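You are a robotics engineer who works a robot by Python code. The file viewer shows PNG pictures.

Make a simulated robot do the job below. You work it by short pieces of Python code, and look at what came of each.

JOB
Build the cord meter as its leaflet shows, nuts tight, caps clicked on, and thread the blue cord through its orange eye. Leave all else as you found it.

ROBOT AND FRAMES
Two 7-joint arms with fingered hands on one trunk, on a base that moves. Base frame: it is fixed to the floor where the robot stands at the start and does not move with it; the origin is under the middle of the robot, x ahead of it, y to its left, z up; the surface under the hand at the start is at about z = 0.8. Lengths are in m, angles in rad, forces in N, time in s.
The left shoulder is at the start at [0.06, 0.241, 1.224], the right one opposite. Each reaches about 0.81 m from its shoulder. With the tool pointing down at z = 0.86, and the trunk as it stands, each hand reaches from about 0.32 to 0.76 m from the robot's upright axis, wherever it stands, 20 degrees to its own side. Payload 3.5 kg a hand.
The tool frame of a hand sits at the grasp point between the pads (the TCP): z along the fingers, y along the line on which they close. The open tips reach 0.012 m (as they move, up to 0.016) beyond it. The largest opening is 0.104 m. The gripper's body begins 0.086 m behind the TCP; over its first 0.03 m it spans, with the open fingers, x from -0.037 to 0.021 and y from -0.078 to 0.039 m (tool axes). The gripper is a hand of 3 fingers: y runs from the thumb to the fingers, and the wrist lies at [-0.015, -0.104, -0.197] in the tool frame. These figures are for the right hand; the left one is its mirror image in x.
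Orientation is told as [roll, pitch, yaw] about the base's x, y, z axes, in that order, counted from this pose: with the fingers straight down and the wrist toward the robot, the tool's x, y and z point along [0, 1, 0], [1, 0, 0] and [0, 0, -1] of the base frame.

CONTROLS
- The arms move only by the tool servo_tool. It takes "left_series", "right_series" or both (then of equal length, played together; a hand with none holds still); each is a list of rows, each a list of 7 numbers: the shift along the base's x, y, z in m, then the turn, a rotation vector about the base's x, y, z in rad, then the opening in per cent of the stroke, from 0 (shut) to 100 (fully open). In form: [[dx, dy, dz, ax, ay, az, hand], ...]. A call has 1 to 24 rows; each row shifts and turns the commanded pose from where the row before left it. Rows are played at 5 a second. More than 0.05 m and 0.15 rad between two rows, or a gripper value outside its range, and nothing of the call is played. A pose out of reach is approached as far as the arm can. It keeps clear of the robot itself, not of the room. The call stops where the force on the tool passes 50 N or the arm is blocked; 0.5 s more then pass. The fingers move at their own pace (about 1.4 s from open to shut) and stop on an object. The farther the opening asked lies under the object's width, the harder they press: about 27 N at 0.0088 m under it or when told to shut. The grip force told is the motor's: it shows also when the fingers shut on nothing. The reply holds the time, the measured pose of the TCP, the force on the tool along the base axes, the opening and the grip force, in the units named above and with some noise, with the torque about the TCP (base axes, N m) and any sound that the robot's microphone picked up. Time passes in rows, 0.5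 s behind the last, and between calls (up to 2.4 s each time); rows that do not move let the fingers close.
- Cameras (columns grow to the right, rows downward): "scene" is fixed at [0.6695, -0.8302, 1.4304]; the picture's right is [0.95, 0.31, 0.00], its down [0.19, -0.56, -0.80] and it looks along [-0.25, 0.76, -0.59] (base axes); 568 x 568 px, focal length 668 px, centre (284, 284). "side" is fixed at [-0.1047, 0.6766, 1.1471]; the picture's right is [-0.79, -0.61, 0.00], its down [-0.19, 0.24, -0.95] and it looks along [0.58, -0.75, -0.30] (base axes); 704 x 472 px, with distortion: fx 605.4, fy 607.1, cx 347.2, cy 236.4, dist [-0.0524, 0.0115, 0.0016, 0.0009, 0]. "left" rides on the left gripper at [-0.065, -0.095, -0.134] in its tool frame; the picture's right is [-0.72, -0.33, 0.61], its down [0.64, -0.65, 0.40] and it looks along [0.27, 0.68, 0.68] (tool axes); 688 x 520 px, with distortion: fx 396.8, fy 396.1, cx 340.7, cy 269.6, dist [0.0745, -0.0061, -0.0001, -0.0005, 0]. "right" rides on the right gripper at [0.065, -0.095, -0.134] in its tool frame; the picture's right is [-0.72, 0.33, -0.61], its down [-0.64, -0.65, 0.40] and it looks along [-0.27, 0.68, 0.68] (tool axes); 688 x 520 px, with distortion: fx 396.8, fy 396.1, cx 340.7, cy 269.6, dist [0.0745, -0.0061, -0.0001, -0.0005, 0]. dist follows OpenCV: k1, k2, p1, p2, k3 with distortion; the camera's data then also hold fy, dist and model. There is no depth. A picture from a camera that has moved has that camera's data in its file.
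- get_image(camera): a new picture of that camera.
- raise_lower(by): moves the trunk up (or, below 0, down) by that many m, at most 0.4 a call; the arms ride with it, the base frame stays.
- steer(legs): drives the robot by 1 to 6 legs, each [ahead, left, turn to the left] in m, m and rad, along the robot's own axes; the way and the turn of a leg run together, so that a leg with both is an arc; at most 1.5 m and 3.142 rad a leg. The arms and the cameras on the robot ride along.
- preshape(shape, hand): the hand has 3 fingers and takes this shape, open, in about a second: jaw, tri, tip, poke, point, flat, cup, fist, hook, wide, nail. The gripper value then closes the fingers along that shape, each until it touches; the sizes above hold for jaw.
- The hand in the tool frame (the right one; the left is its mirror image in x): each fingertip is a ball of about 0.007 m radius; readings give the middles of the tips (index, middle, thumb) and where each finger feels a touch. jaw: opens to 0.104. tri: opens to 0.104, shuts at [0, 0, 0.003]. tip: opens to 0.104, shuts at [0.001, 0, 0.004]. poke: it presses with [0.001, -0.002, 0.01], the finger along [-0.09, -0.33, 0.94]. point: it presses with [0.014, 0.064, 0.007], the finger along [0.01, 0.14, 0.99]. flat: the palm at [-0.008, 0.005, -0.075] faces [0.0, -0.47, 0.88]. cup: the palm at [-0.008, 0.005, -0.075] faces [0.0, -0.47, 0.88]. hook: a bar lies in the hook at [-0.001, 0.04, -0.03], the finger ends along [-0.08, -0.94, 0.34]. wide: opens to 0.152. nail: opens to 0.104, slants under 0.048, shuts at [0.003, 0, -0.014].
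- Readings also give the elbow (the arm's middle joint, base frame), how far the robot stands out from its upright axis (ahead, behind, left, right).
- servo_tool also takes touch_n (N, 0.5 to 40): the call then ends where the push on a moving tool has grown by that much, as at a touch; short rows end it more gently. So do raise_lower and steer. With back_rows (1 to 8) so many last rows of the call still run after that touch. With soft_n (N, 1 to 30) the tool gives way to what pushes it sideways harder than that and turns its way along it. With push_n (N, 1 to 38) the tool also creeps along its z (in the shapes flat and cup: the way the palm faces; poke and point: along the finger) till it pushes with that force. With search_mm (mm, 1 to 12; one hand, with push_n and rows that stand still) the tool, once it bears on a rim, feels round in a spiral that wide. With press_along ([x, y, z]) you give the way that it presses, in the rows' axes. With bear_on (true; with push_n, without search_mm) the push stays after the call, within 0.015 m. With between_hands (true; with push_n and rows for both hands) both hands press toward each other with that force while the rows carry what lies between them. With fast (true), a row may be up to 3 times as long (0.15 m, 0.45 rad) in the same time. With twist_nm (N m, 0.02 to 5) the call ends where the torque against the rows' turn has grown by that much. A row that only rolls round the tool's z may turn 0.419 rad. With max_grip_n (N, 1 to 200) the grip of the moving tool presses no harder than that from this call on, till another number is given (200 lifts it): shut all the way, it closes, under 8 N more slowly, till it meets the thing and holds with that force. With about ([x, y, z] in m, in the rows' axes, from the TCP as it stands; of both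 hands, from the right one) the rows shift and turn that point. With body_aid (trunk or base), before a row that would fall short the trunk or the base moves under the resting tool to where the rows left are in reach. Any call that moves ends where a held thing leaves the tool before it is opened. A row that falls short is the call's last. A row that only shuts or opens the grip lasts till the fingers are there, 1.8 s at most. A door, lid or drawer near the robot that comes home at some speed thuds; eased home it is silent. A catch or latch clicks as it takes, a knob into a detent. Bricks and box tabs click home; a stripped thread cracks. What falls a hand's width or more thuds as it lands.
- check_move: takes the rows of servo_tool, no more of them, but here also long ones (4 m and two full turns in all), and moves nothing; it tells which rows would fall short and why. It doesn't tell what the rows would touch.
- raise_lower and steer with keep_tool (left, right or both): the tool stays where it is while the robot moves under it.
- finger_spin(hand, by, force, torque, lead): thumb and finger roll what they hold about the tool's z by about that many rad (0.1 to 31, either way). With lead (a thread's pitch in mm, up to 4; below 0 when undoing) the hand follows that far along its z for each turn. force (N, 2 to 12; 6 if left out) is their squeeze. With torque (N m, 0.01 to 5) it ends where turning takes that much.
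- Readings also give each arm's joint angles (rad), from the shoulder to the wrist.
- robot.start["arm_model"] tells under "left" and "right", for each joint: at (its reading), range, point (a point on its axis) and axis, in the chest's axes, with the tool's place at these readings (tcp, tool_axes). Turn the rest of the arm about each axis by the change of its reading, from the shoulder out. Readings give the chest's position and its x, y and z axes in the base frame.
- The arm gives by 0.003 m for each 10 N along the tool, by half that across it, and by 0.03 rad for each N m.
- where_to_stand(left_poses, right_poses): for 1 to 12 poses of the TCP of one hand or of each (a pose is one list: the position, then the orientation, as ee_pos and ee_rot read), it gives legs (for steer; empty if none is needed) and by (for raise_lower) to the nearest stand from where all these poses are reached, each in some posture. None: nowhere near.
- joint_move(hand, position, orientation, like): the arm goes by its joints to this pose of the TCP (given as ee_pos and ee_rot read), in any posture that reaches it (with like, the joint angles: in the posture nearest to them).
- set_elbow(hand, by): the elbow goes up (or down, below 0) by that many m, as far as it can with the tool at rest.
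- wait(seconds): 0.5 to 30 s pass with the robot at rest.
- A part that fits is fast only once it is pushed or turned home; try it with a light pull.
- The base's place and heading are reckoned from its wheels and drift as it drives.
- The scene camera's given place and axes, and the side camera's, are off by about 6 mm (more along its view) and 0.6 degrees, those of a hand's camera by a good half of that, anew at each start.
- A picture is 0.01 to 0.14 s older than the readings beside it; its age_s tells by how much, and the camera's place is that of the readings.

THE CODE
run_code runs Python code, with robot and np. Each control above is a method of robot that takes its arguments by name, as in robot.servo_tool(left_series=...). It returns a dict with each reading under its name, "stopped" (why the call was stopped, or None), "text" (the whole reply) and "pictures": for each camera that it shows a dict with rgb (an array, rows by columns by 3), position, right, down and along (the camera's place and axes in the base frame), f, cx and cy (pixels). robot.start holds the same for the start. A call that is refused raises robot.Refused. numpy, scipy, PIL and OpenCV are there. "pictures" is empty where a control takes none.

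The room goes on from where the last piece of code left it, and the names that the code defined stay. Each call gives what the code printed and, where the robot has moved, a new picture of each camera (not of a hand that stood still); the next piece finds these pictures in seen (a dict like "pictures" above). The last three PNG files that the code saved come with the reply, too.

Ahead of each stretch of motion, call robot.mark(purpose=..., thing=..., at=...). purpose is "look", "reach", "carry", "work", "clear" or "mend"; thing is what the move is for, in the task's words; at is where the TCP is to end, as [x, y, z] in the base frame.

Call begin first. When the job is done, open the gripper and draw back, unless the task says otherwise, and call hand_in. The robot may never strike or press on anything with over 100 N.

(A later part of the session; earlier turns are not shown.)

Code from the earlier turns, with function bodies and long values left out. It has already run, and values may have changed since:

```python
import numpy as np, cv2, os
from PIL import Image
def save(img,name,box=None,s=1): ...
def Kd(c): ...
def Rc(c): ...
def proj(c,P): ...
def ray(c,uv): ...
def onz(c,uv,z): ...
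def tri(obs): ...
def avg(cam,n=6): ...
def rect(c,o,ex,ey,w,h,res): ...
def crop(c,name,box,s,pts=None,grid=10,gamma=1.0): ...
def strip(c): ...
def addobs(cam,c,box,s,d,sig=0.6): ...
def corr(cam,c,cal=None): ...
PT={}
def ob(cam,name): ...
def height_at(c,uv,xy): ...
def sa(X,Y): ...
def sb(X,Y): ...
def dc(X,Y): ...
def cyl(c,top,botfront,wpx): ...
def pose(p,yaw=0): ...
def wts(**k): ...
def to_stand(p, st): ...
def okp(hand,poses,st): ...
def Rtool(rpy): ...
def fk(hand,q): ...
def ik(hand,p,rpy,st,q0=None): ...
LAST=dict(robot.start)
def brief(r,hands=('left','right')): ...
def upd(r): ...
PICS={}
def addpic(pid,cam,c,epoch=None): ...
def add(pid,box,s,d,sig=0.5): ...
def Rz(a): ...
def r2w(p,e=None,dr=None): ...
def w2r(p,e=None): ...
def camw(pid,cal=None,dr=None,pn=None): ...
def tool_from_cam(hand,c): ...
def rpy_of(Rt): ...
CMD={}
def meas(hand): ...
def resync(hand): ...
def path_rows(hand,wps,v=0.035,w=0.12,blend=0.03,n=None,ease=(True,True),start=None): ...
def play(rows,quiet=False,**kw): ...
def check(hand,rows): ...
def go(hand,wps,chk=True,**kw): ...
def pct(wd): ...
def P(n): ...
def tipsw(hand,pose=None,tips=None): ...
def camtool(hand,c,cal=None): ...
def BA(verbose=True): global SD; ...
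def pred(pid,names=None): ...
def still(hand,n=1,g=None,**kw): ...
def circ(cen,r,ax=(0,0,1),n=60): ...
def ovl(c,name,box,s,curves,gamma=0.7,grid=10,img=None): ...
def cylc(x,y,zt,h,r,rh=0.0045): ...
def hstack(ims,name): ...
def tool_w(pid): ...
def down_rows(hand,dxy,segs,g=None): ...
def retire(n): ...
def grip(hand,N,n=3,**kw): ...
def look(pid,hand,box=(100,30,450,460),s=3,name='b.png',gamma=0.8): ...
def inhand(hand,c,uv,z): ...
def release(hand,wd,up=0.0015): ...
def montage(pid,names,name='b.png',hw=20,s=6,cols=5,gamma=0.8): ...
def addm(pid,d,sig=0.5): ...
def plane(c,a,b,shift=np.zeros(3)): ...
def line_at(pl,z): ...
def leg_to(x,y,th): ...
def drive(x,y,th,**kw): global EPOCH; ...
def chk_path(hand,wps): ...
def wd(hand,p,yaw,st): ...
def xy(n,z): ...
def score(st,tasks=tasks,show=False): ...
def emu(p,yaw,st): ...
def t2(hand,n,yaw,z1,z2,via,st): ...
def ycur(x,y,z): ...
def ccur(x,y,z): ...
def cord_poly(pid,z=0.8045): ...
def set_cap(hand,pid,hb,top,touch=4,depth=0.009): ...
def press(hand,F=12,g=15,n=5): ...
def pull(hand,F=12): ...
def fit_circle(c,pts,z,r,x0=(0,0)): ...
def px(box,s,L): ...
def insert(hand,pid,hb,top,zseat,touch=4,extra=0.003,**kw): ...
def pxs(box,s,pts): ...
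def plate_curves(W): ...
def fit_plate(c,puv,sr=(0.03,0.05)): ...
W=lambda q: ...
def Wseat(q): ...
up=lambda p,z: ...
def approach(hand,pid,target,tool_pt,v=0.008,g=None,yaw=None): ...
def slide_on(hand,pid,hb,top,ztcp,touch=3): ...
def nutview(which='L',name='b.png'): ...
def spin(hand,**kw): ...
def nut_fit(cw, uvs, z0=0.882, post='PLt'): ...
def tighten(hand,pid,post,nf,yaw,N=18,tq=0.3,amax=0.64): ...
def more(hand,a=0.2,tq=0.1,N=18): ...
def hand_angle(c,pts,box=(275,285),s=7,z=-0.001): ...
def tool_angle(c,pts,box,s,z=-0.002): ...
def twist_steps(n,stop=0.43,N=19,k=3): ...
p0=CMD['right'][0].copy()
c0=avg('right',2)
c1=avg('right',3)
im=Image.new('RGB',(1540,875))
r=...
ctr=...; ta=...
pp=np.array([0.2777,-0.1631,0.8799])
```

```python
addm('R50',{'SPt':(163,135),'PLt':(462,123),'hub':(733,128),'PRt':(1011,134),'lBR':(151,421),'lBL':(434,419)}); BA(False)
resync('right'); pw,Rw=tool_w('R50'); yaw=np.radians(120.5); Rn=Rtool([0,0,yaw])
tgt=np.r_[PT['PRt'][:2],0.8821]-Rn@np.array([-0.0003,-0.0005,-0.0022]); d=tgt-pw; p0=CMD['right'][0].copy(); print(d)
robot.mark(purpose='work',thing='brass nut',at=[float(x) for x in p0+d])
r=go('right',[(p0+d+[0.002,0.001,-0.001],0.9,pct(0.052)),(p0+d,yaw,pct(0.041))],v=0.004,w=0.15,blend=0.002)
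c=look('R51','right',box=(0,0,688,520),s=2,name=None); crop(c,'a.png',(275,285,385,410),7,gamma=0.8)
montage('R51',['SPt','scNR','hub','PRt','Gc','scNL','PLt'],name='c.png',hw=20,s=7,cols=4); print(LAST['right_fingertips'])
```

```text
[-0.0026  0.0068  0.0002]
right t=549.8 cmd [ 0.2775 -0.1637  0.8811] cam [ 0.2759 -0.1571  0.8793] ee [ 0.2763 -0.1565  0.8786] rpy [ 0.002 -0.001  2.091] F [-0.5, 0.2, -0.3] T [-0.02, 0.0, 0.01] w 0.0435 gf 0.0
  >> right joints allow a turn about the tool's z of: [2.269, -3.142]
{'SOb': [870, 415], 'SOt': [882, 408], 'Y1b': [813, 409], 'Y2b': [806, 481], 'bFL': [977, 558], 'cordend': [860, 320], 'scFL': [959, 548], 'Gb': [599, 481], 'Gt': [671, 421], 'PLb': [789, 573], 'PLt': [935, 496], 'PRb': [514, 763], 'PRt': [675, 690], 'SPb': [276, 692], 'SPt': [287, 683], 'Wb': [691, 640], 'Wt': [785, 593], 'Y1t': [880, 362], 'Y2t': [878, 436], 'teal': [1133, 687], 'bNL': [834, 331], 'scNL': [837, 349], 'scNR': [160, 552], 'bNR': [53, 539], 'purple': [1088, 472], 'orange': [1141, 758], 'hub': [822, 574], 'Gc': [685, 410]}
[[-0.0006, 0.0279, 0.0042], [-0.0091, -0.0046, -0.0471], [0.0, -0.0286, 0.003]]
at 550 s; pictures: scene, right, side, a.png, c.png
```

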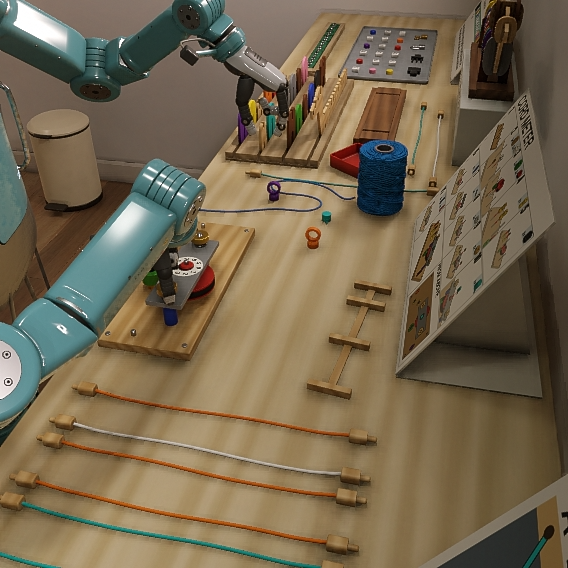

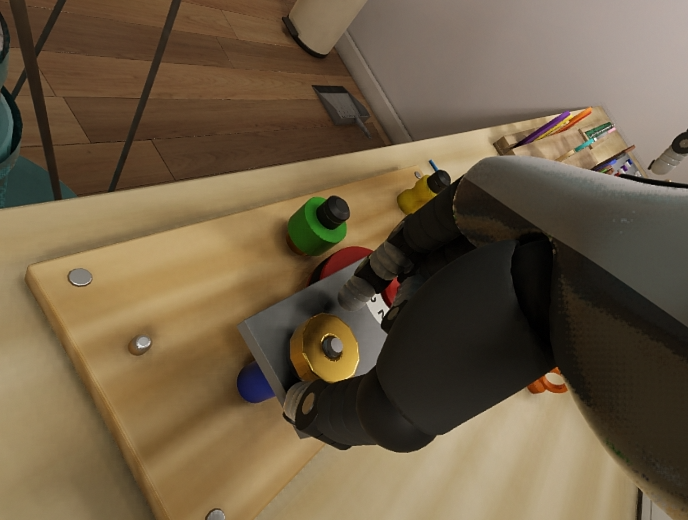

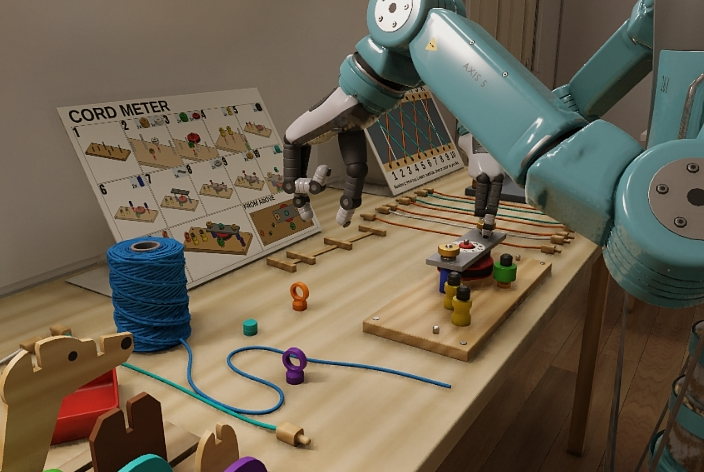

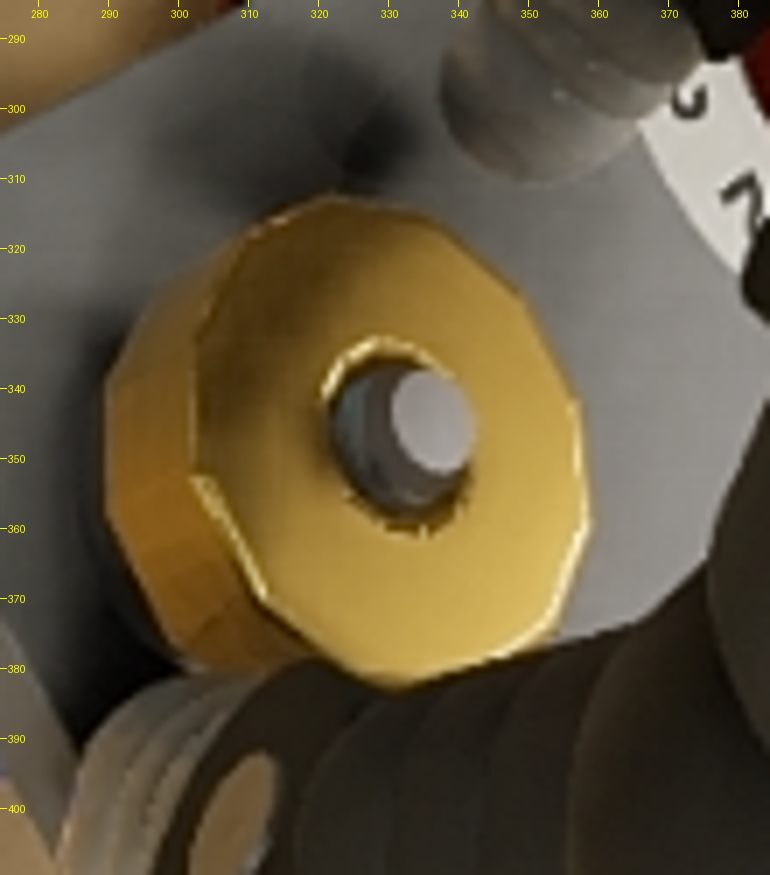

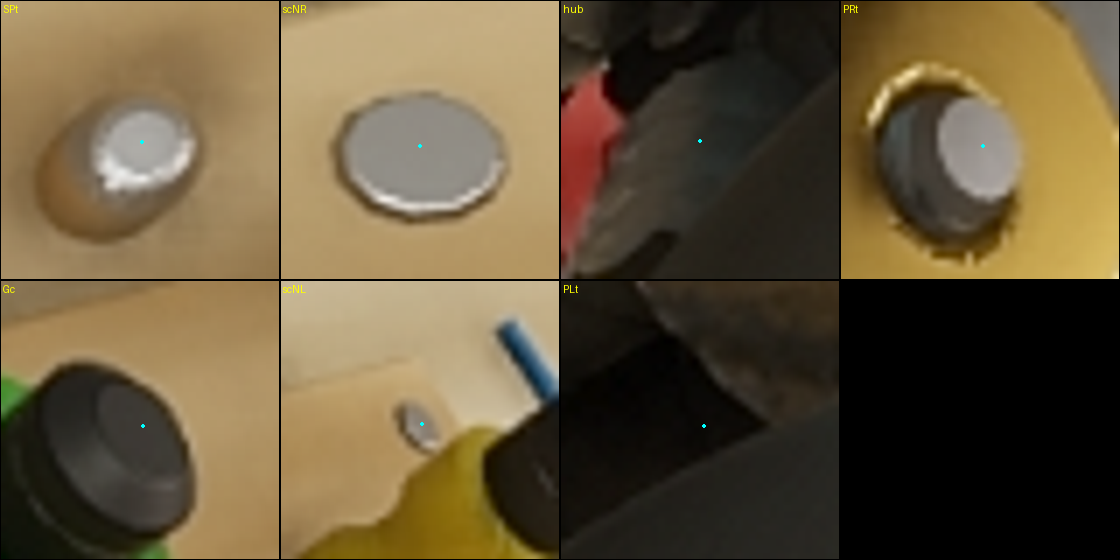

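```python
addm('R51',{'SPt':(145,143),'scNR':(422,152),'PRt':(979,147),'Gc':(138,423),'scNL':(419,425)}); BA(False)
resync('right'); pw,Rw=tool_w('R51')
print(tool_angle(c,[(336,194),(437,215),(526,293),(580,402),(589,520),(555,622),(265,596),(198,480),(197,347),(250,238)],(275,285),7,z=-0.002))
tgt=np.r_[PT['PRt'][:2],0.8821]-Rw@np.array([-0.0003,-0.0007,-0.0018]); d=tgt-pw; p0=CMD['right'][0].copy(); print(d)
r=go('right',[(p0+d,None,pct(0.037))],v=0.004)
r=grip('right',23,n=3)
if r['right_grip_force']<20: r=grip('right',23,n=2)
ft=np.array(r['right_fingertips'])
if abs(ft[0][0])<0.003 and abs(ft[2][0])<0.003 and np.linalg.norm(r['right_force'])<4:
    T0=r['right_torque'][2]; CS=twist_steps(6,stop=0.49+min(T0,0),N=23,k=3)
```

```text
(array([ 0.0019, -0.0056]), np.float64(14.602191921067158))
[ 0.0006 -0.0059  0.0005]
right t=551.1 cmd [ 0.2765 -0.163   0.8798] cam [ 0.2757 -0.1635  0.8803] ee [ 0.2768 -0.1621  0.8798] rpy [ 0.002 -0.003  2.089] F [-0.1, -0.5, -0.1] T [-0.01, 0.0, -0.01] w 0.0345 gf 0.0
  >> right joints allow a turn about the tool's z of: [2.269, -3.316]
right t=552.8 cmd [ 0.2765 -0.163   0.8798] cam [ 0.2722 -0.1663  0.8789] ee [ 0.2712 -0.1656  0.8782] rpy [ 0.012 -0.001  2.096] F [-9.3, -5.3, 0.2] T [-0.03, 0.06, 0.17] w 0.0200 gf 23.1
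  >> right joints allow a turn about the tool's z of: [2.269, -3.316]
[[-0.0001, 0.0145, 0.0033], [-0.0081, -0.0035, -0.0569], [0.002, -0.0185, 0.0029]] [[-0.001, 0.0108, 0.0022], None, [-0.0006, -0.0135, 0.0031]]
at 553 s; pictures: scene, right, side
```

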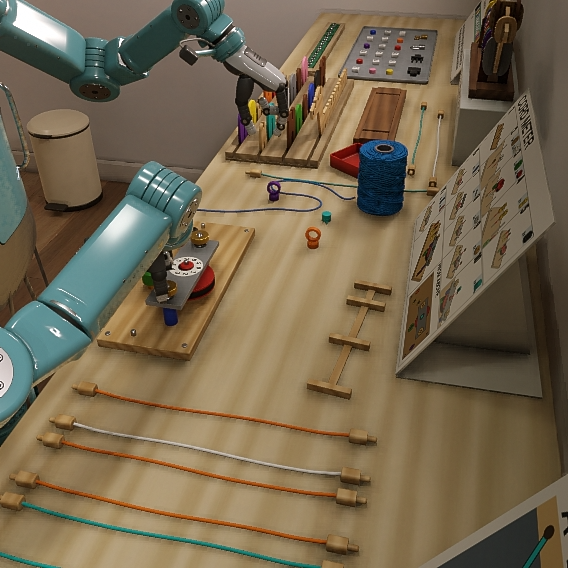

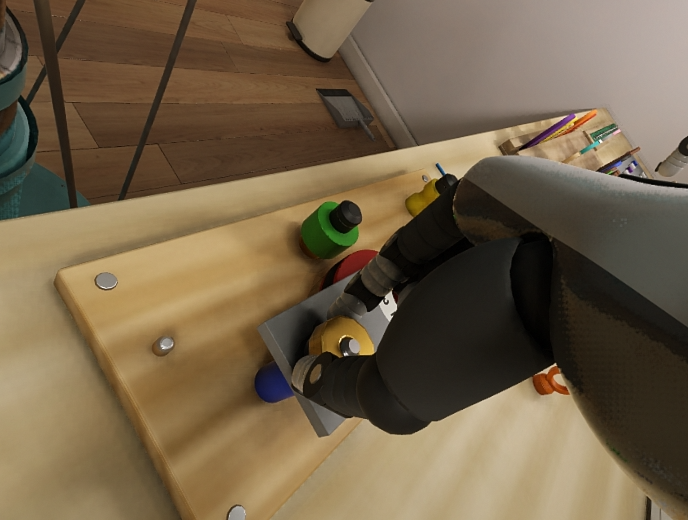

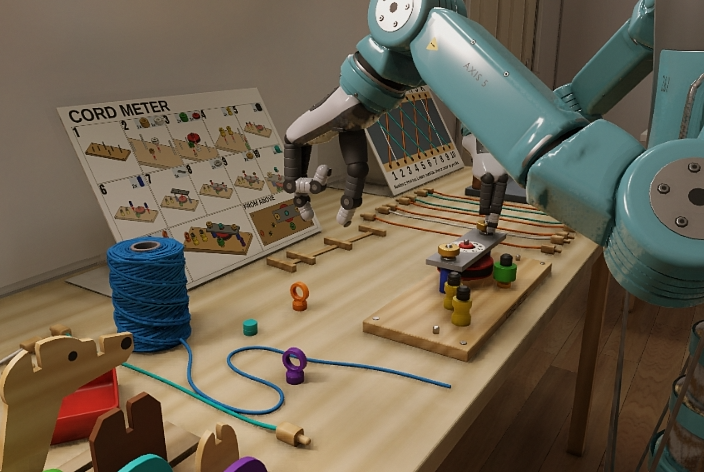

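```python
p0=CMD['right'][0].copy()
robot.mark(purpose='clear',thing='brass nut',at=[0.42,-0.32,0.95])
r=play({'right':[[0,0,0,0,0,0,pct(0.032)],[0,0,0,0,0,0,pct(0.041)]]},max_grip_n=10); print(r.get('right_touch'),r.get('heard'))
c=avg('right',3); crop(c,'a.png',(275,285,385,410),7,gamma=0.8)
```

```text
right t=555.4 cmd [ 0.2765 -0.163   0.8798] cam [ 0.2696 -0.1662  0.8791] ee [ 0.2687 -0.1659  0.8777] rpy [ 0.014 -0.002  2.101] F [-0.5, -0.2, 1.4] T [-0.03, 0.02, -0.01] w 0.0411 gf 0.1
  >> right joints allow a turn about the tool's z of: [2.269, -3.316]
None None
at 555 s; pictures: scene, right, side, a.png
```

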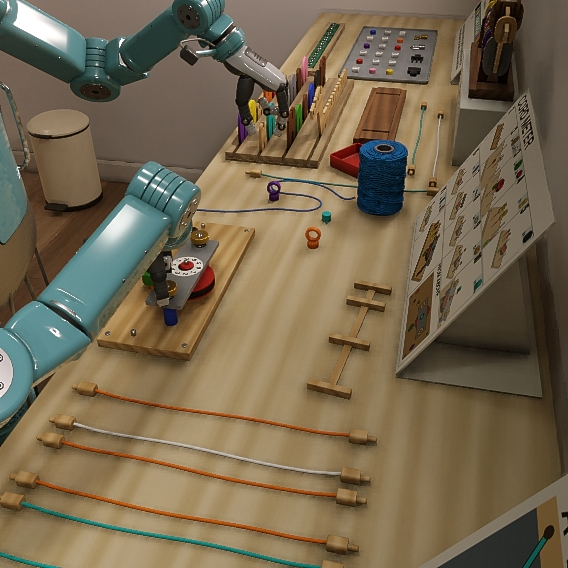

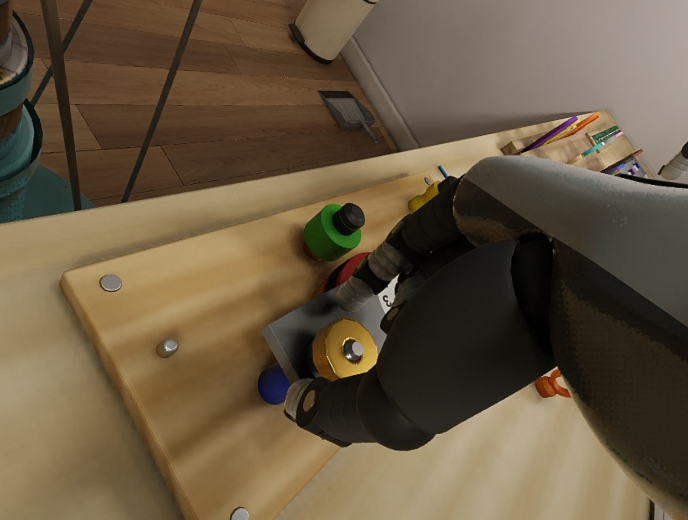

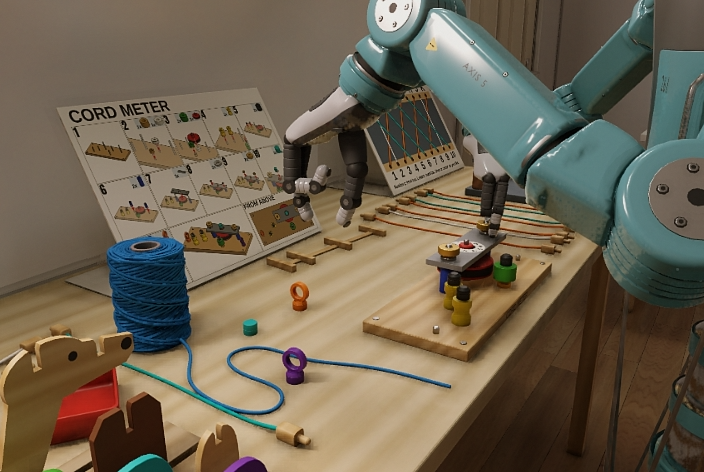

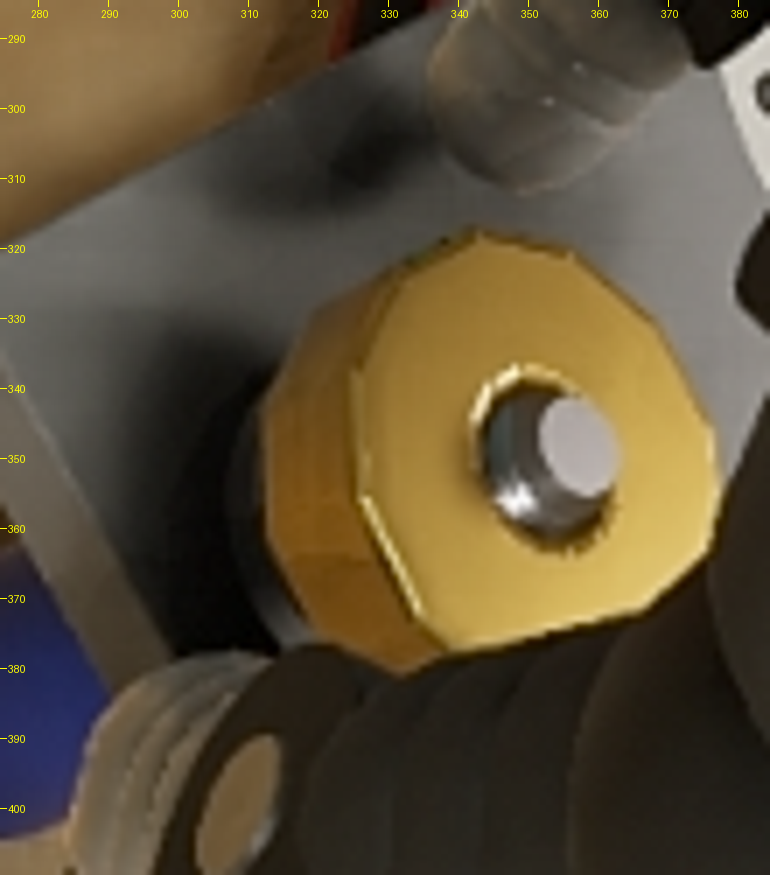

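```python
ctr,ta=tool_angle(c,[(480,233),(570,255),(655,325),(712,428),(422,617),(365,497),(358,372),(395,272)],(275,285),7,z=-0.003); wa=(np.degrees(2.101)+90-ta)%30; print(ctr,ta,wa)
if abs(wa-15.5)<4:
    p0=CMD['right'][0].copy()
    r=go('right',[(up(p0,0.912),None,None),([0.33,-0.22,0.93],1.8,None),([0.42,-0.33,0.95],1.4,None)],v=0.035,blend=0.014)
    c=look('R52','right',box=(0,0,688,520),s=2)
```

```text
[-0.0074 -0.0013] 14.88648249773272 15.49195025925323
right t=558.1 cmd [ 0.42 -0.33  0.95] cam [ 0.4204 -0.3305  0.9511] ee [ 0.4209 -0.3301  0.9502] rpy [0.005 0.    1.402] F [0.4, 0.2, 0.6] T [-0.02, 0.02, 0.02] w 0.0414 gf 0.1
  >> right joints allow a turn about the tool's z of: [1.745, -2.967]
{'bFL': [548, 19], 'lBL': [868, 436], 'lBR': [870, 624], 'lTL': [964, 418], 'lTR': [986, 613], 'scFL': [528, 13], 'Gb': [186, 19], 'PLb': [391, 65], 'PRb': [263, 232], 'PRt': [315, 91], 'SPb': [66, 215], 'SPt': [69, 199], 'Wb': [341, 132], 'Wt': [376, 48], 'bFR': [327, 411], 'scFR': [313, 369], 'teal': [708, 95], 'orange': [709, 133], 'hub': [389, 16]}
at 558 s; pictures: scene, right, side, b.png
```

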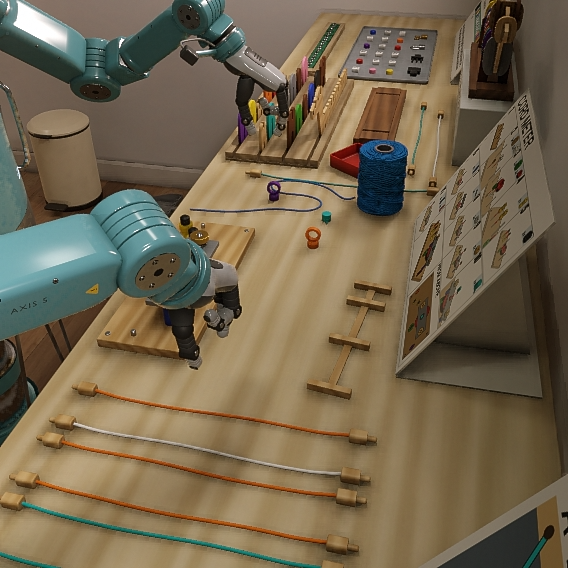

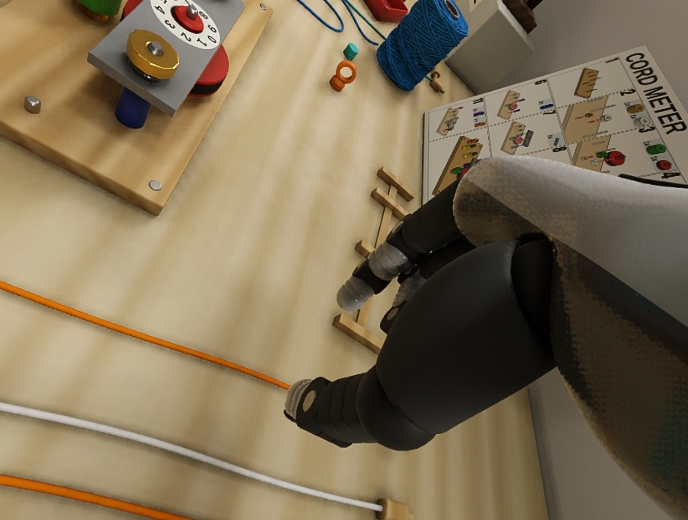

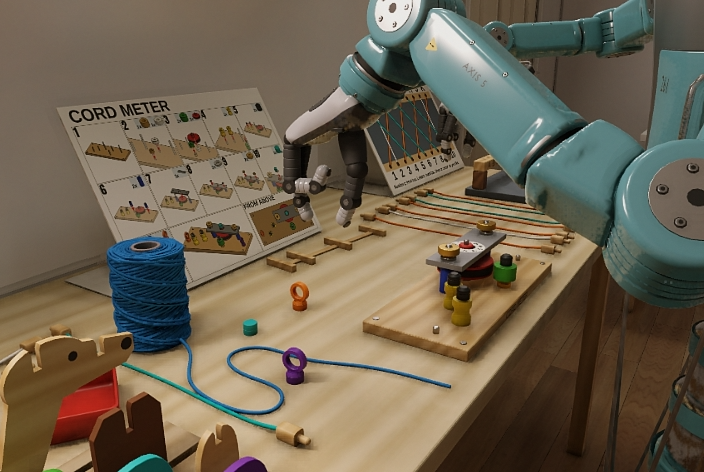

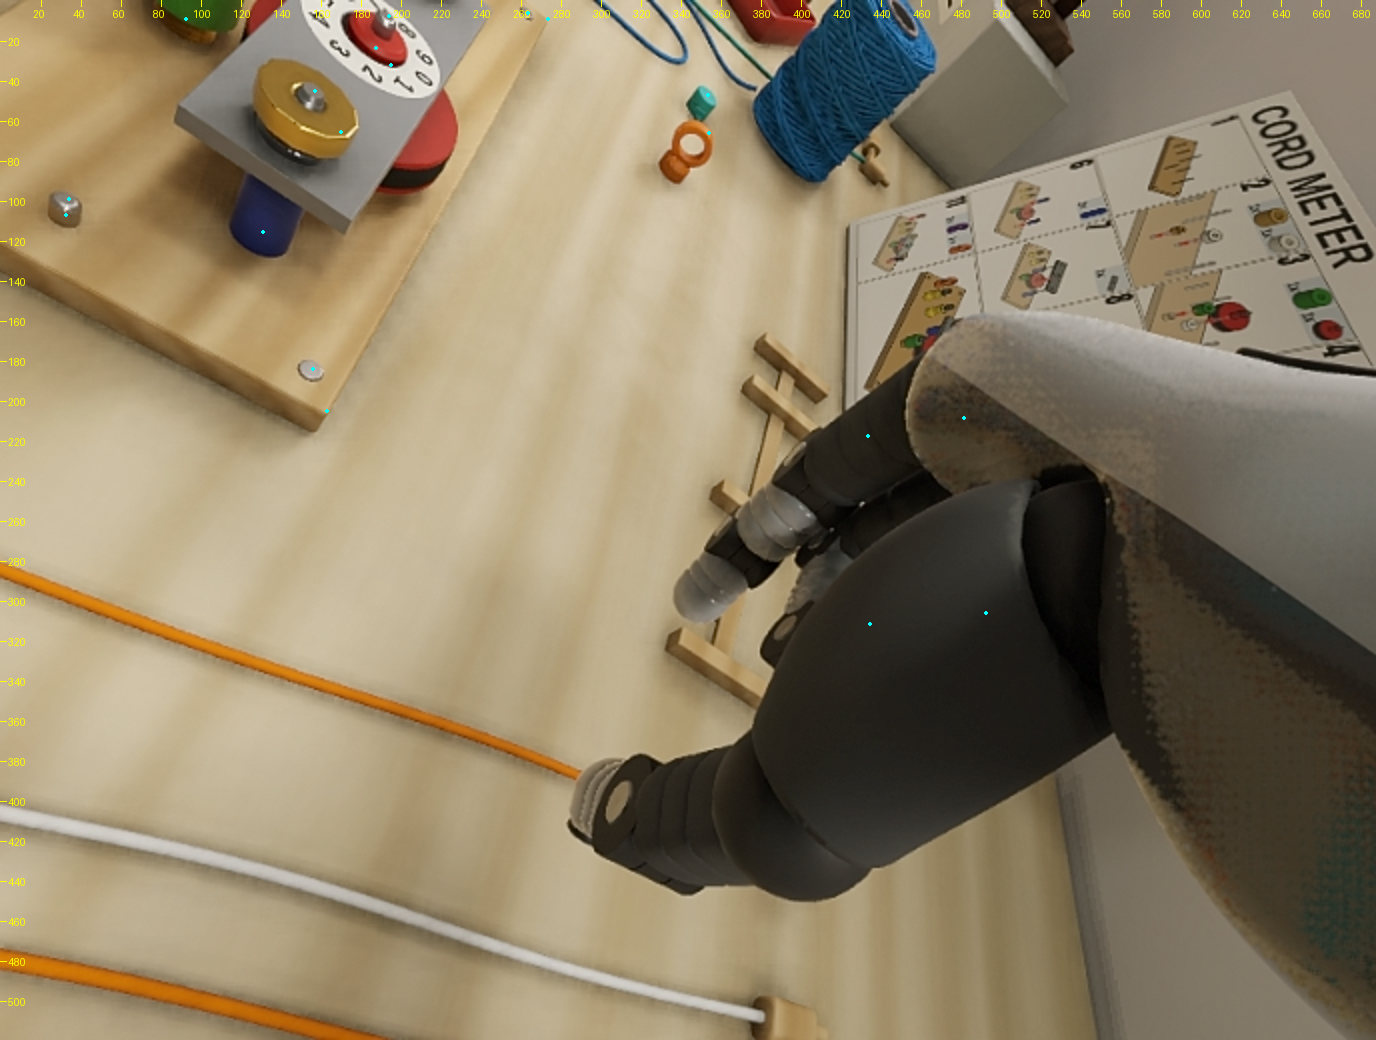

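```python
cL=avg('left',4); addpic('L14','left',cL)
def tile(pid,p,hw,s,gamma=0.8):
    cw=camw(pid); uv=proj(cw,p)[0]; b=(int(uv[0])-hw,int(uv[1])-hw,int(uv[0])+hw,int(uv[1])+hw); return crop(PICS[pid]['c'],None,b,s,grid=10,gamma=gamma),b
TB={}
im=Image.new('RGB',(1440,960))
for i,(pid,p,hw,s) in enumerate([('R41',PT['teal']-[0,0,0.008],30,8),('R42',PT['teal']-[0,0,0.008],24,10),('R38',np.array([0.4145,0.113,0.822]),60,4),('R41',np.array([0.4145,0.113,0.822]),40,6),('R40',np.array([0.2925,0.256,0.822]),30,8),('R42',np.array([0.2925,0.256,0.822]),30,8)]):
    t,b=tile(pid,p,hw,s); TB[i]=(pid,b,s); im.paste(t,(480*(i%3),480*(i//3)))
im.save('a.png'); print(TB)
crop(cL,'b.png',(0,0,688,520),2,grid=20,gamma=0.8)
```

```text
{0: ('R41', (313, 85, 373, 145), 8), 1: ('R42', (360, 159, 408, 207), 10), 2: ('R38', (71, 29, 191, 149), 4), 3: ('R41', (314, 163, 394, 243), 6), 4: ('R40', (307, 46, 367, 106), 8), 5: ('R42', (269, 55, 329, 115), 8)}
at 558 s; pictures: a.png, b.png
```

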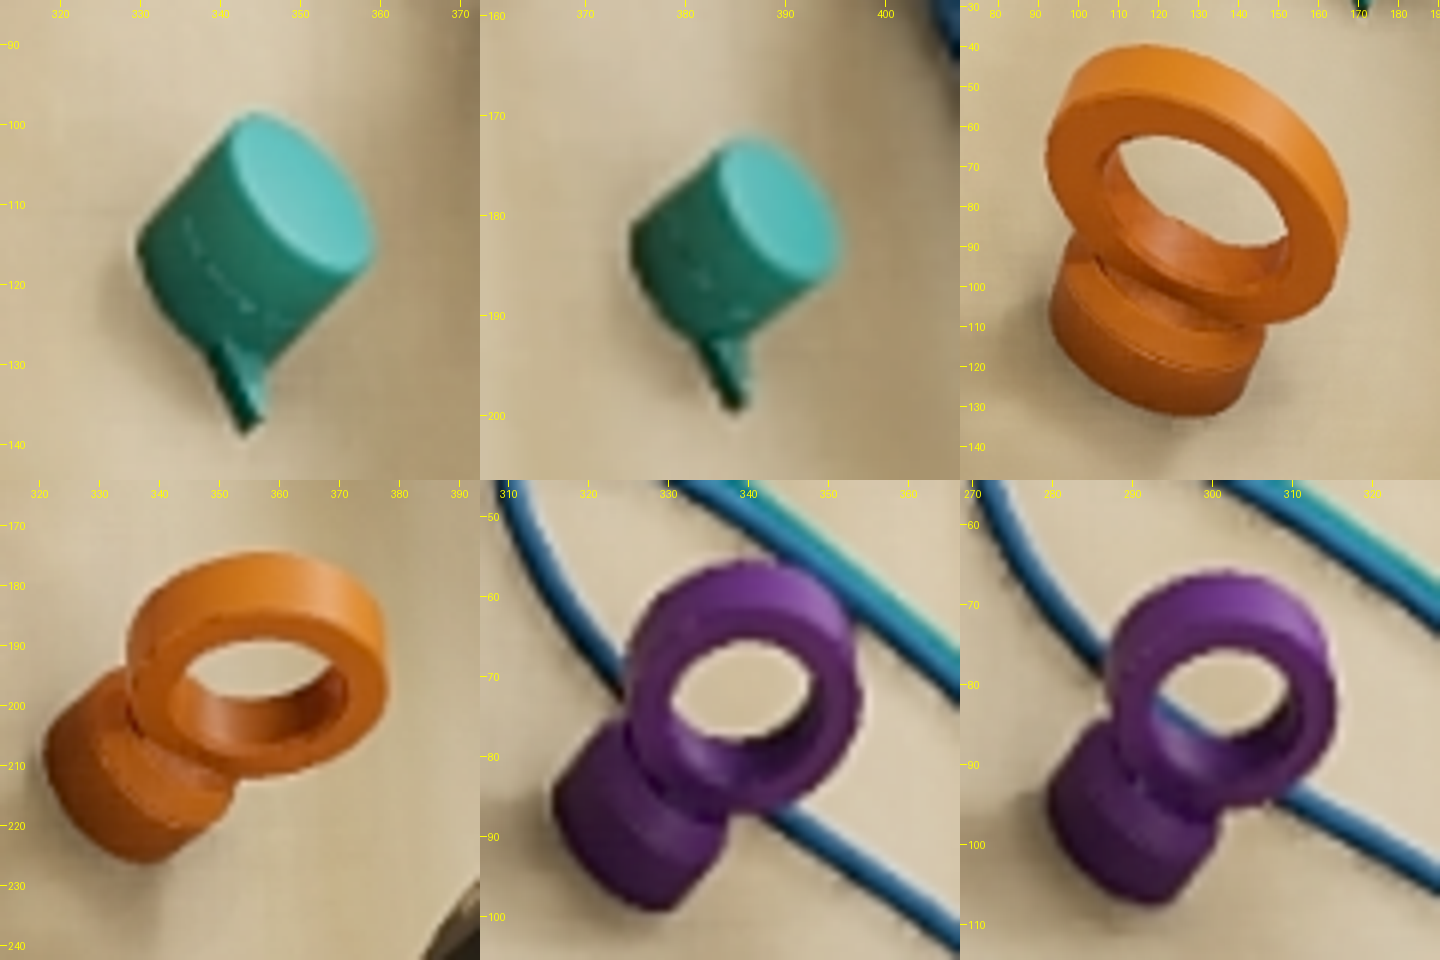

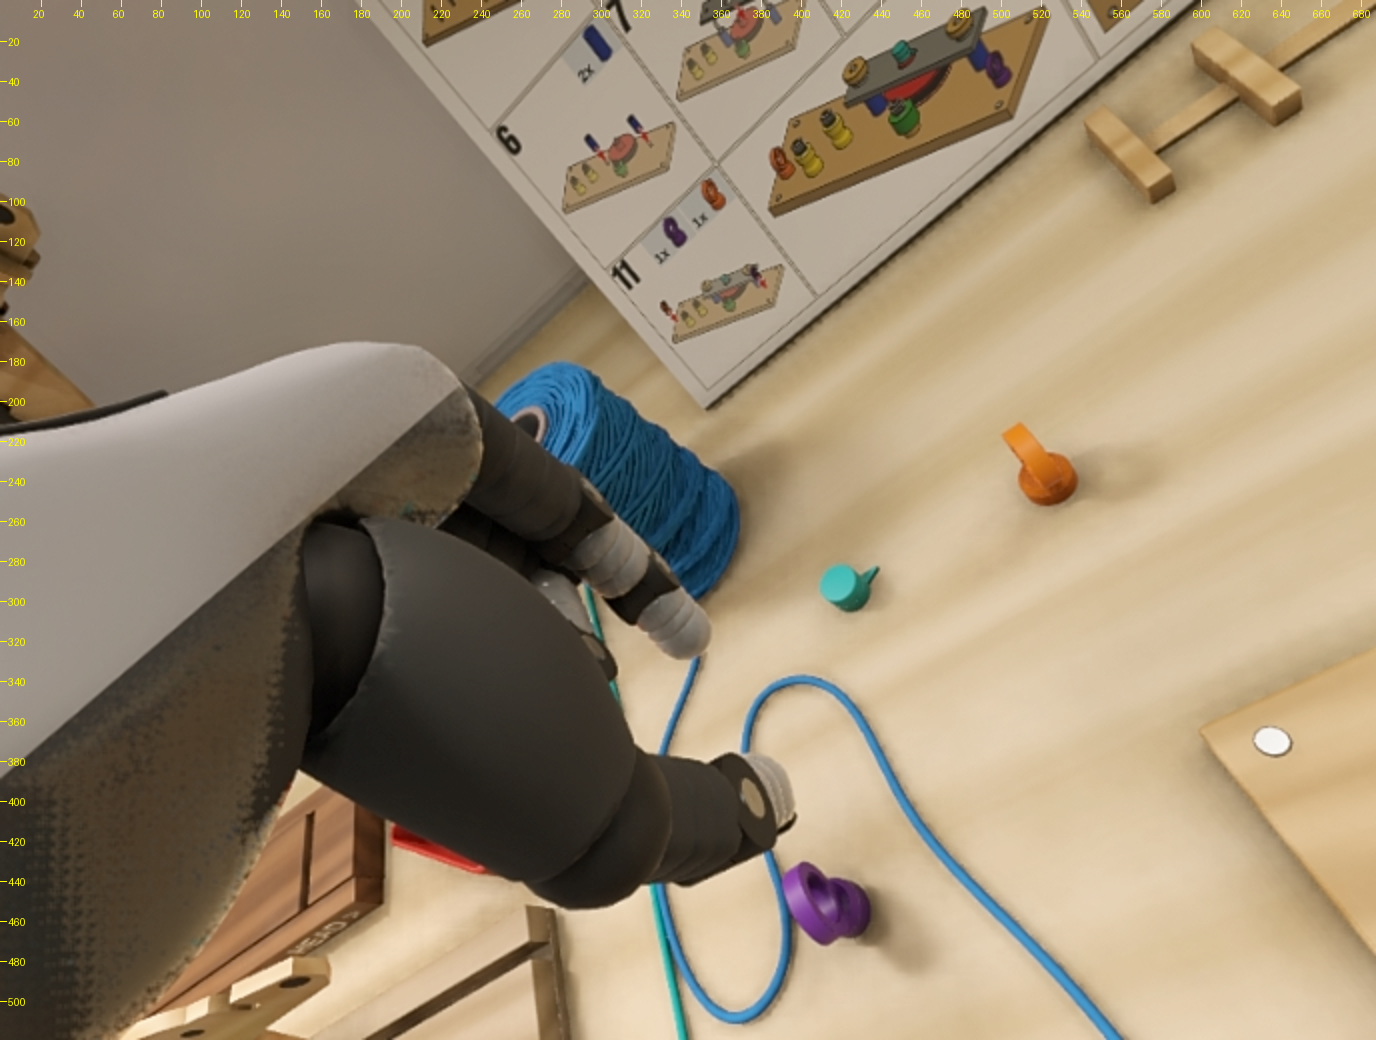

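```python
import cv2
montage('L14',['teal','scFL'],name='c.png',hw=20,s=7,cols=4)
def cmask(img,col):
    f=img.astype(float); R,G,B=f[...,0],f[...,1],f[...,2]; s=R+G+B+1
    if col=='orange': return np.clip(((R-B)/(R+1)-0.42)/0.3,0,1)
    if col=='purple': return np.clip(((np.minimum(R,B)-G)/s+0.035)/0.09,0,1)*(R>0.55*B)
def eye_geom(v,g,Rm=None):
    # v: x,y,z of the base's bottom centre and the heading of the hole's axis; g: sizes
    rb,hb_,zc,Ro,ri,t=g; o=np.array(v[:3]); n=np.array([np.cos(v[3]),np.sin(v[3]),0]); u=np.array([-n[1],n[0],0]); z=np.array([0,0,1.])
    if Rm is not None: n,u,z=Rm@n,Rm@u,Rm@z
    a=np.linspace(0,2*np.pi,40,endpoint=False)[:,None]; H=np.cos(a)*u+np.sin(a)*n; Vv=np.cos(a)*u+np.sin(a)*z; c0=o+zc*z
    return [o+rb*H,o+rb*H+hb_*z,c0+Ro*Vv+n*t/2,c0+Ro*Vv-n*t/2,c0+ri*Vv+n*t/2,c0+ri*Vv-n*t/2]
def eye_sil(cw,geo,box,ss=4):
    W_,H_=(box[2]-box[0])*ss,(box[3]-box[1])*ss; U=[np.round(((proj(cw,q)-box[:2]+.5)*ss-.5)*16).astype(np.int32) for q in geo]
    def fill(p):
        m=np.zeros((H_,W_),np.uint8); cv2.fillConvexPoly(m,cv2.convexHull(p),255,cv2.LINE_AA,4); return m.astype(np.float32)/255
    m=np.maximum(fill(np.r_[U[0],U[1]]),fill(np.r_[U[2],U[3]])*(1-fill(U[4])*fill(U[5])))
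    return cv2.GaussianBlur(cv2.resize(m,(box[2]-box[0],box[3]-box[1]),interpolation=cv2.INTER_AREA),(0,0),0.8)
def eye_fit(views,col,v0,g0,fitg=True,name='a.png',ZT=0.8022):
    D=[]
    for cw,img in views:
        uv=np.concatenate([proj(cw,q) for q in eye_geom([v0[0],v0[1],ZT,v0[2]],g0)]); m=8
        b=np.array([max(0,int(uv[:,0].min())-m),max(0,int(uv[:,1].min())-m),min(img.shape[1],int(uv[:,0].max())+m),min(img.shape[0],int(uv[:,1].max())+m)])
        D.append((cw,img,b,cv2.GaussianBlur(cmask(img[b[1]:b[3],b[0]:b[2]],col).astype(np.float32),(0,0),0.6)))
    def un(x): return [x[0]/1e3,x[1]/1e3,ZT,x[2]/30],(x[3:]/1e3 if fitg else g0)
    def f(x):
        geo=eye_geom(*un(x)); return np.concatenate([(eye_sil(cw,geo,b)-M).ravel() for cw,img,b,M in D])
    x=np.r_[v0[0]*1e3,v0[1]*1e3,v0[2]*30,np.array(g0)*1e3 if fitg else []]
    for it in range(14):
        r=f(x); h=0.4 if it<6 else 0.2; J=np.stack([(f(x+h*e)-f(x-h*e))/(2*h) for e in np.eye(len(x))],1); x=x-np.linalg.solve(J.T@J+np.eye(len(x))*0.05,J.T@r)
    v,g=un(x); print(col,np.round(v,4),'deg %.1f'%np.degrees(v[3]),np.round(np.array(g)*1e3,1),'rms %.3f'%np.sqrt((f(x)**2).mean()))
    T=[ovl(cw,None,tuple(b),max(1,330//int(max(b[2]-b[0],b[3]-b[1]))),[q[::2] for q in eye_geom(v,g)],grid=0) for cw,img,b,M in D]
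    im=Image.new('RGB',(335*min(4,len(T)),335*((len(T)+3)//4)))
    for i,t in enumerate(T): im.paste(t,(335*(i%4),335*(i//4)))
    im.save(name); return v,g
cS=avg('scene',6); cD=avg('side',6)
V=lambda pid:(camw(pid),PICS[pid]['c']['rgb'])
g0=[0.0093,0.011,0.0255,0.014,0.009,0.007]
vO,gE=eye_fit([V('R38'),V('R41'),V('R36'),V('R37'),V('R47'),(corr('scene',cS),cS['rgb']),(corr('side',cD),cD['rgb']),V('L14')],'orange',[0.4145,0.113,1.3],g0)
vP,_=eye_fit([V('R40'),V('R42'),V('R39'),V('R46'),(corr('scene',cS),cS['rgb']),(corr('side',cD),cD['rgb']),V('L14')],'purple',[0.2925,0.256,1.8],gE,fitg=False,name='b.png')
tip=onz(camw('R41'),pxs((313,85),8,[(245,432)]),0.8025); print(tip,np.degrees(np.arctan2(*(np.ravel(tip)-PT['teal'])[[1,0]])))
tip=onz(camw('L14'),pxs((0,0),2,[(879,569)]),0.803); print(tip,np.degrees(np.arctan2(*(np.ravel(tip)-PT['teal'])[[1,0]])),PT['teal'])
```

```text
orange [0.4128 0.1165 0.8022 1.6575] deg 95.0 [10.2  6.3 23.2 13.2  8.7  7.2] rms 0.095
purple [0.2917 0.2578 0.8022 1.7378] deg 99.6 [10.2  6.3 23.2 13.2  8.7  7.2] rms 0.106
[0.4163 0.1931 0.8025] -72.21006660580292
[0.4132 0.1928 0.803 ] -82.56005792725449 [0.411  0.2096 0.816 ]
at 558 s; pictures: c.png, a.png, b.png
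```

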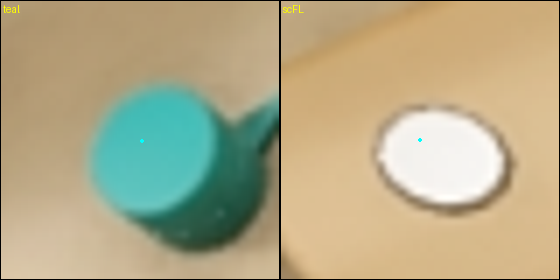

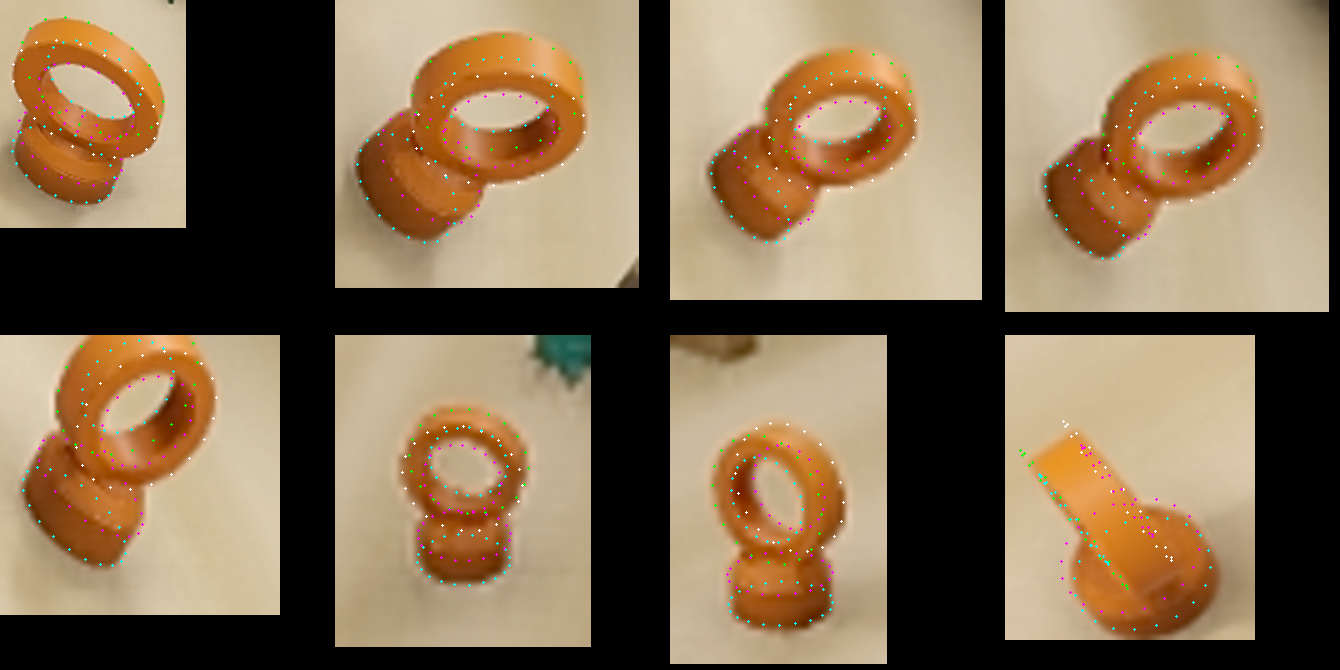

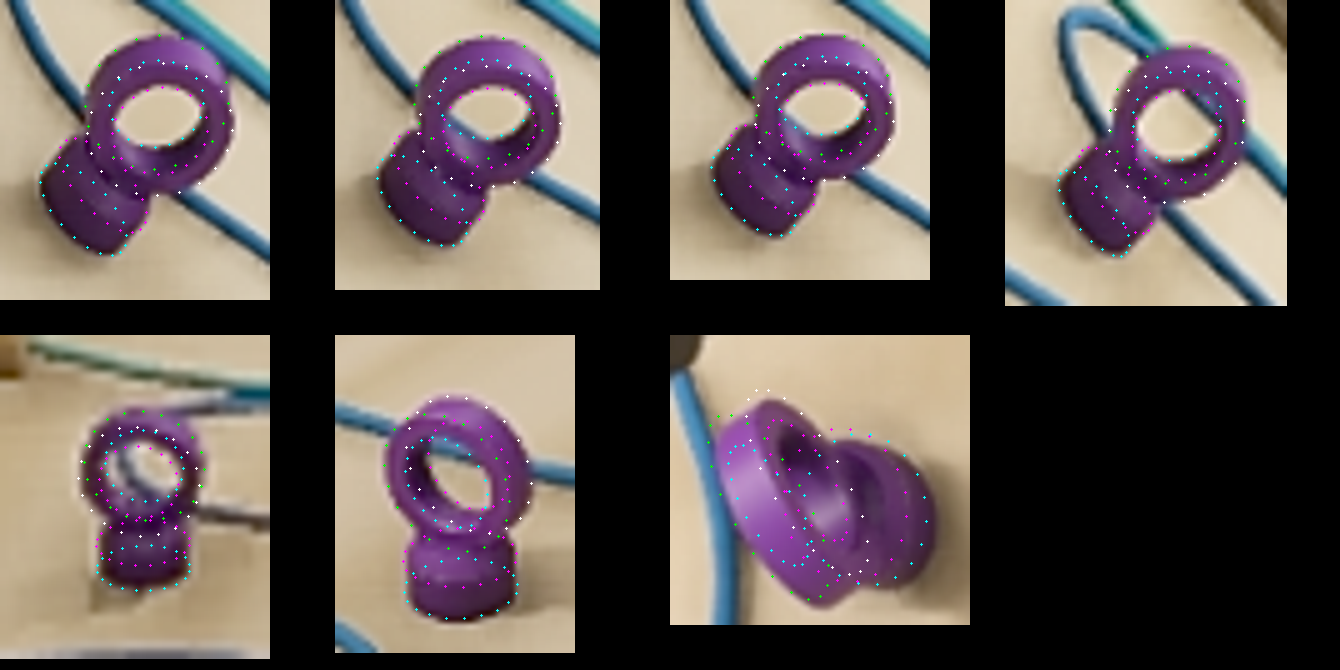

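```python
addm('L14',{'teal':(153,150),'scFL':(443,156)}); BA(False)
PT['orange']=np.array([vO[0],vO[1],0.8022+gE[2]]); PT['purple']=np.array([vP[0],vP[1],0.8022+gE[2]])
tl,hu,og,pu,so,sp=[P(k) for k in('teal','hub','orange','purple','SOt','SPt')]; print(tl,hu,og,pu,so,sp)
for y0 in (0.25,0.0,-0.2):
    print('teal',y0,chk_path('left',[(up(tl,0.86),y0),(up(tl,0.814),y0),(up(tl,0.88),y0),([0.34,0.0,0.915],y0-0.1),(up(hu,0.912),y0-0.21),(up(hu,0.875),y0-0.21),(up(hu,0.912),y0-0.21)]))
for y0 in (0.087,-1.484):
    print('orange',y0,chk_path('left',[(up(og,0.88),y0),(up(og,0.825),y0),(up(og,0.88),y0),(up(so,0.89),y0),(up(so,0.838),y0),(up(so,0.9),y0)]))
    print('purple',y0,chk_path('left',[(up(pu,0.88),y0+0.08),(up(pu,0.825),y0+0.08),(up(pu,0.93),y0+0.08),([0.33,-0.05,0.94],y0),(up(sp,0.93),y0),(up(sp,0.838),y0),(up(sp,0.93),y0)]))
for y0 in (0.087,1.657):
    print('right purple',y0,chk_path('right',[([0.35,0.1,0.93],y0),(up(pu,0.88),y0+0.08),(up(pu,0.825),y0+0.08)]))
```

```text
[0.4116 0.2116 0.816 ] [ 0.271  -0.0865  0.8756] [0.4133 0.1185 0.8254] [0.2922 0.2598 0.8254] [0.2138 0.0961 0.8249] [ 0.238  -0.2069  0.825 ]
teal 0.25 every row is in reach
teal 0.0 every row is in reach
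teal -0.2 every row is in reach
orange 0.087 every row is in reach
purple 0.087 left hand would fall short: row 5, 6, 7 (row 5: the arm would meet the robot's body; short by 0.023 m and 0.0 rad; the last pose is in reach with the trunk moved by 0.1 m; with body_aid the robot looks for a place from which the r
orange -1.484 left hand would fall short: row 1, 2, 3 (row 1: the arm is stretched; short by 0.023 m and 0.227 rad; another posture of the arm reaches the last pose; with body_aid the robot looks for a place from which the rows are in reach)
purple -1.484 left hand would fall short: row 2 (row 2: the arm is stretched; short by 0.016 m and 0.0 rad; another posture of the arm reaches the last pose; with body_aid the robot looks for a place from which the rows are in reach)
right purple 0.087 right hand would fall short: row 2, 3 (row 2: the arm would meet the other arm; short by 0.175 m and 0.07 rad; no clear posture reaches the last pose from here; it does with the base 0.0 m ahead and 0.1 to the left and the trunk m
right purple 1.657 right hand would fall short: row 2, 3 (row 2: joint 2 at its end (1 is at the shoulder); short by 0.06 m and 0.017 rad; the last pose is in reach with the trunk moved by -0.3 m; with body_aid the robot looks for a place from which
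at 558 s; pictures: scene, side
```

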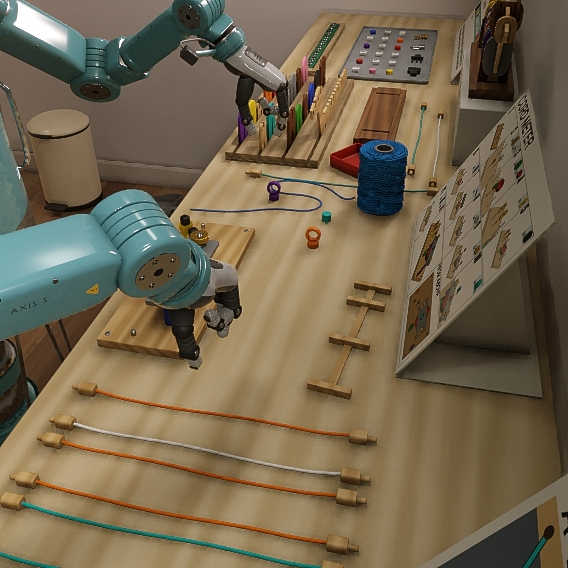

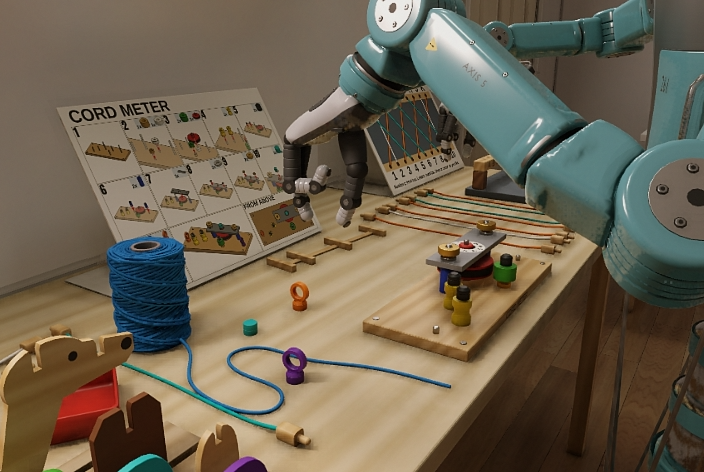

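```python
robot.mark(purpose='reach',thing='teal pointer cap',at=[float(tl[0]),float(tl[1]),0.815])
r=go('left',[([tl[0]-0.012,tl[1]-0.002,0.875],0.15,pct(0.029)),(up(tl,0.842),0.15,pct(0.029))],v=0.035)
c=look('L15','left',box=(0,0,688,520),s=2,name=None); montage('L15',['teal','scFL','lBL'],name='c.png',hw=30,s=7,cols=4); print(LAST['left_fingertips'])
```

```text
left t=559.9 cmd [0.4116 0.2116 0.842 ] cam [0.4107 0.2103 0.8443] ee [0.4107 0.2093 0.8451] rpy [-0.007 -0.001  0.147] F [0.4, 0.5, 0.6] T [0.02, 0.03, 0.01] w 0.0279 gf 0.1
  >> left joints allow a turn about the tool's z of: [0.698, -1.396]
{'teal': [772, 731], 'orange': [1141, 493]}
[[0.0004, 0.0222, 0.0038], [0.0087, -0.0036, -0.047], [0.0005, -0.0226, 0.0028]]
at 560 s; pictures: scene, left, side, c.png
```

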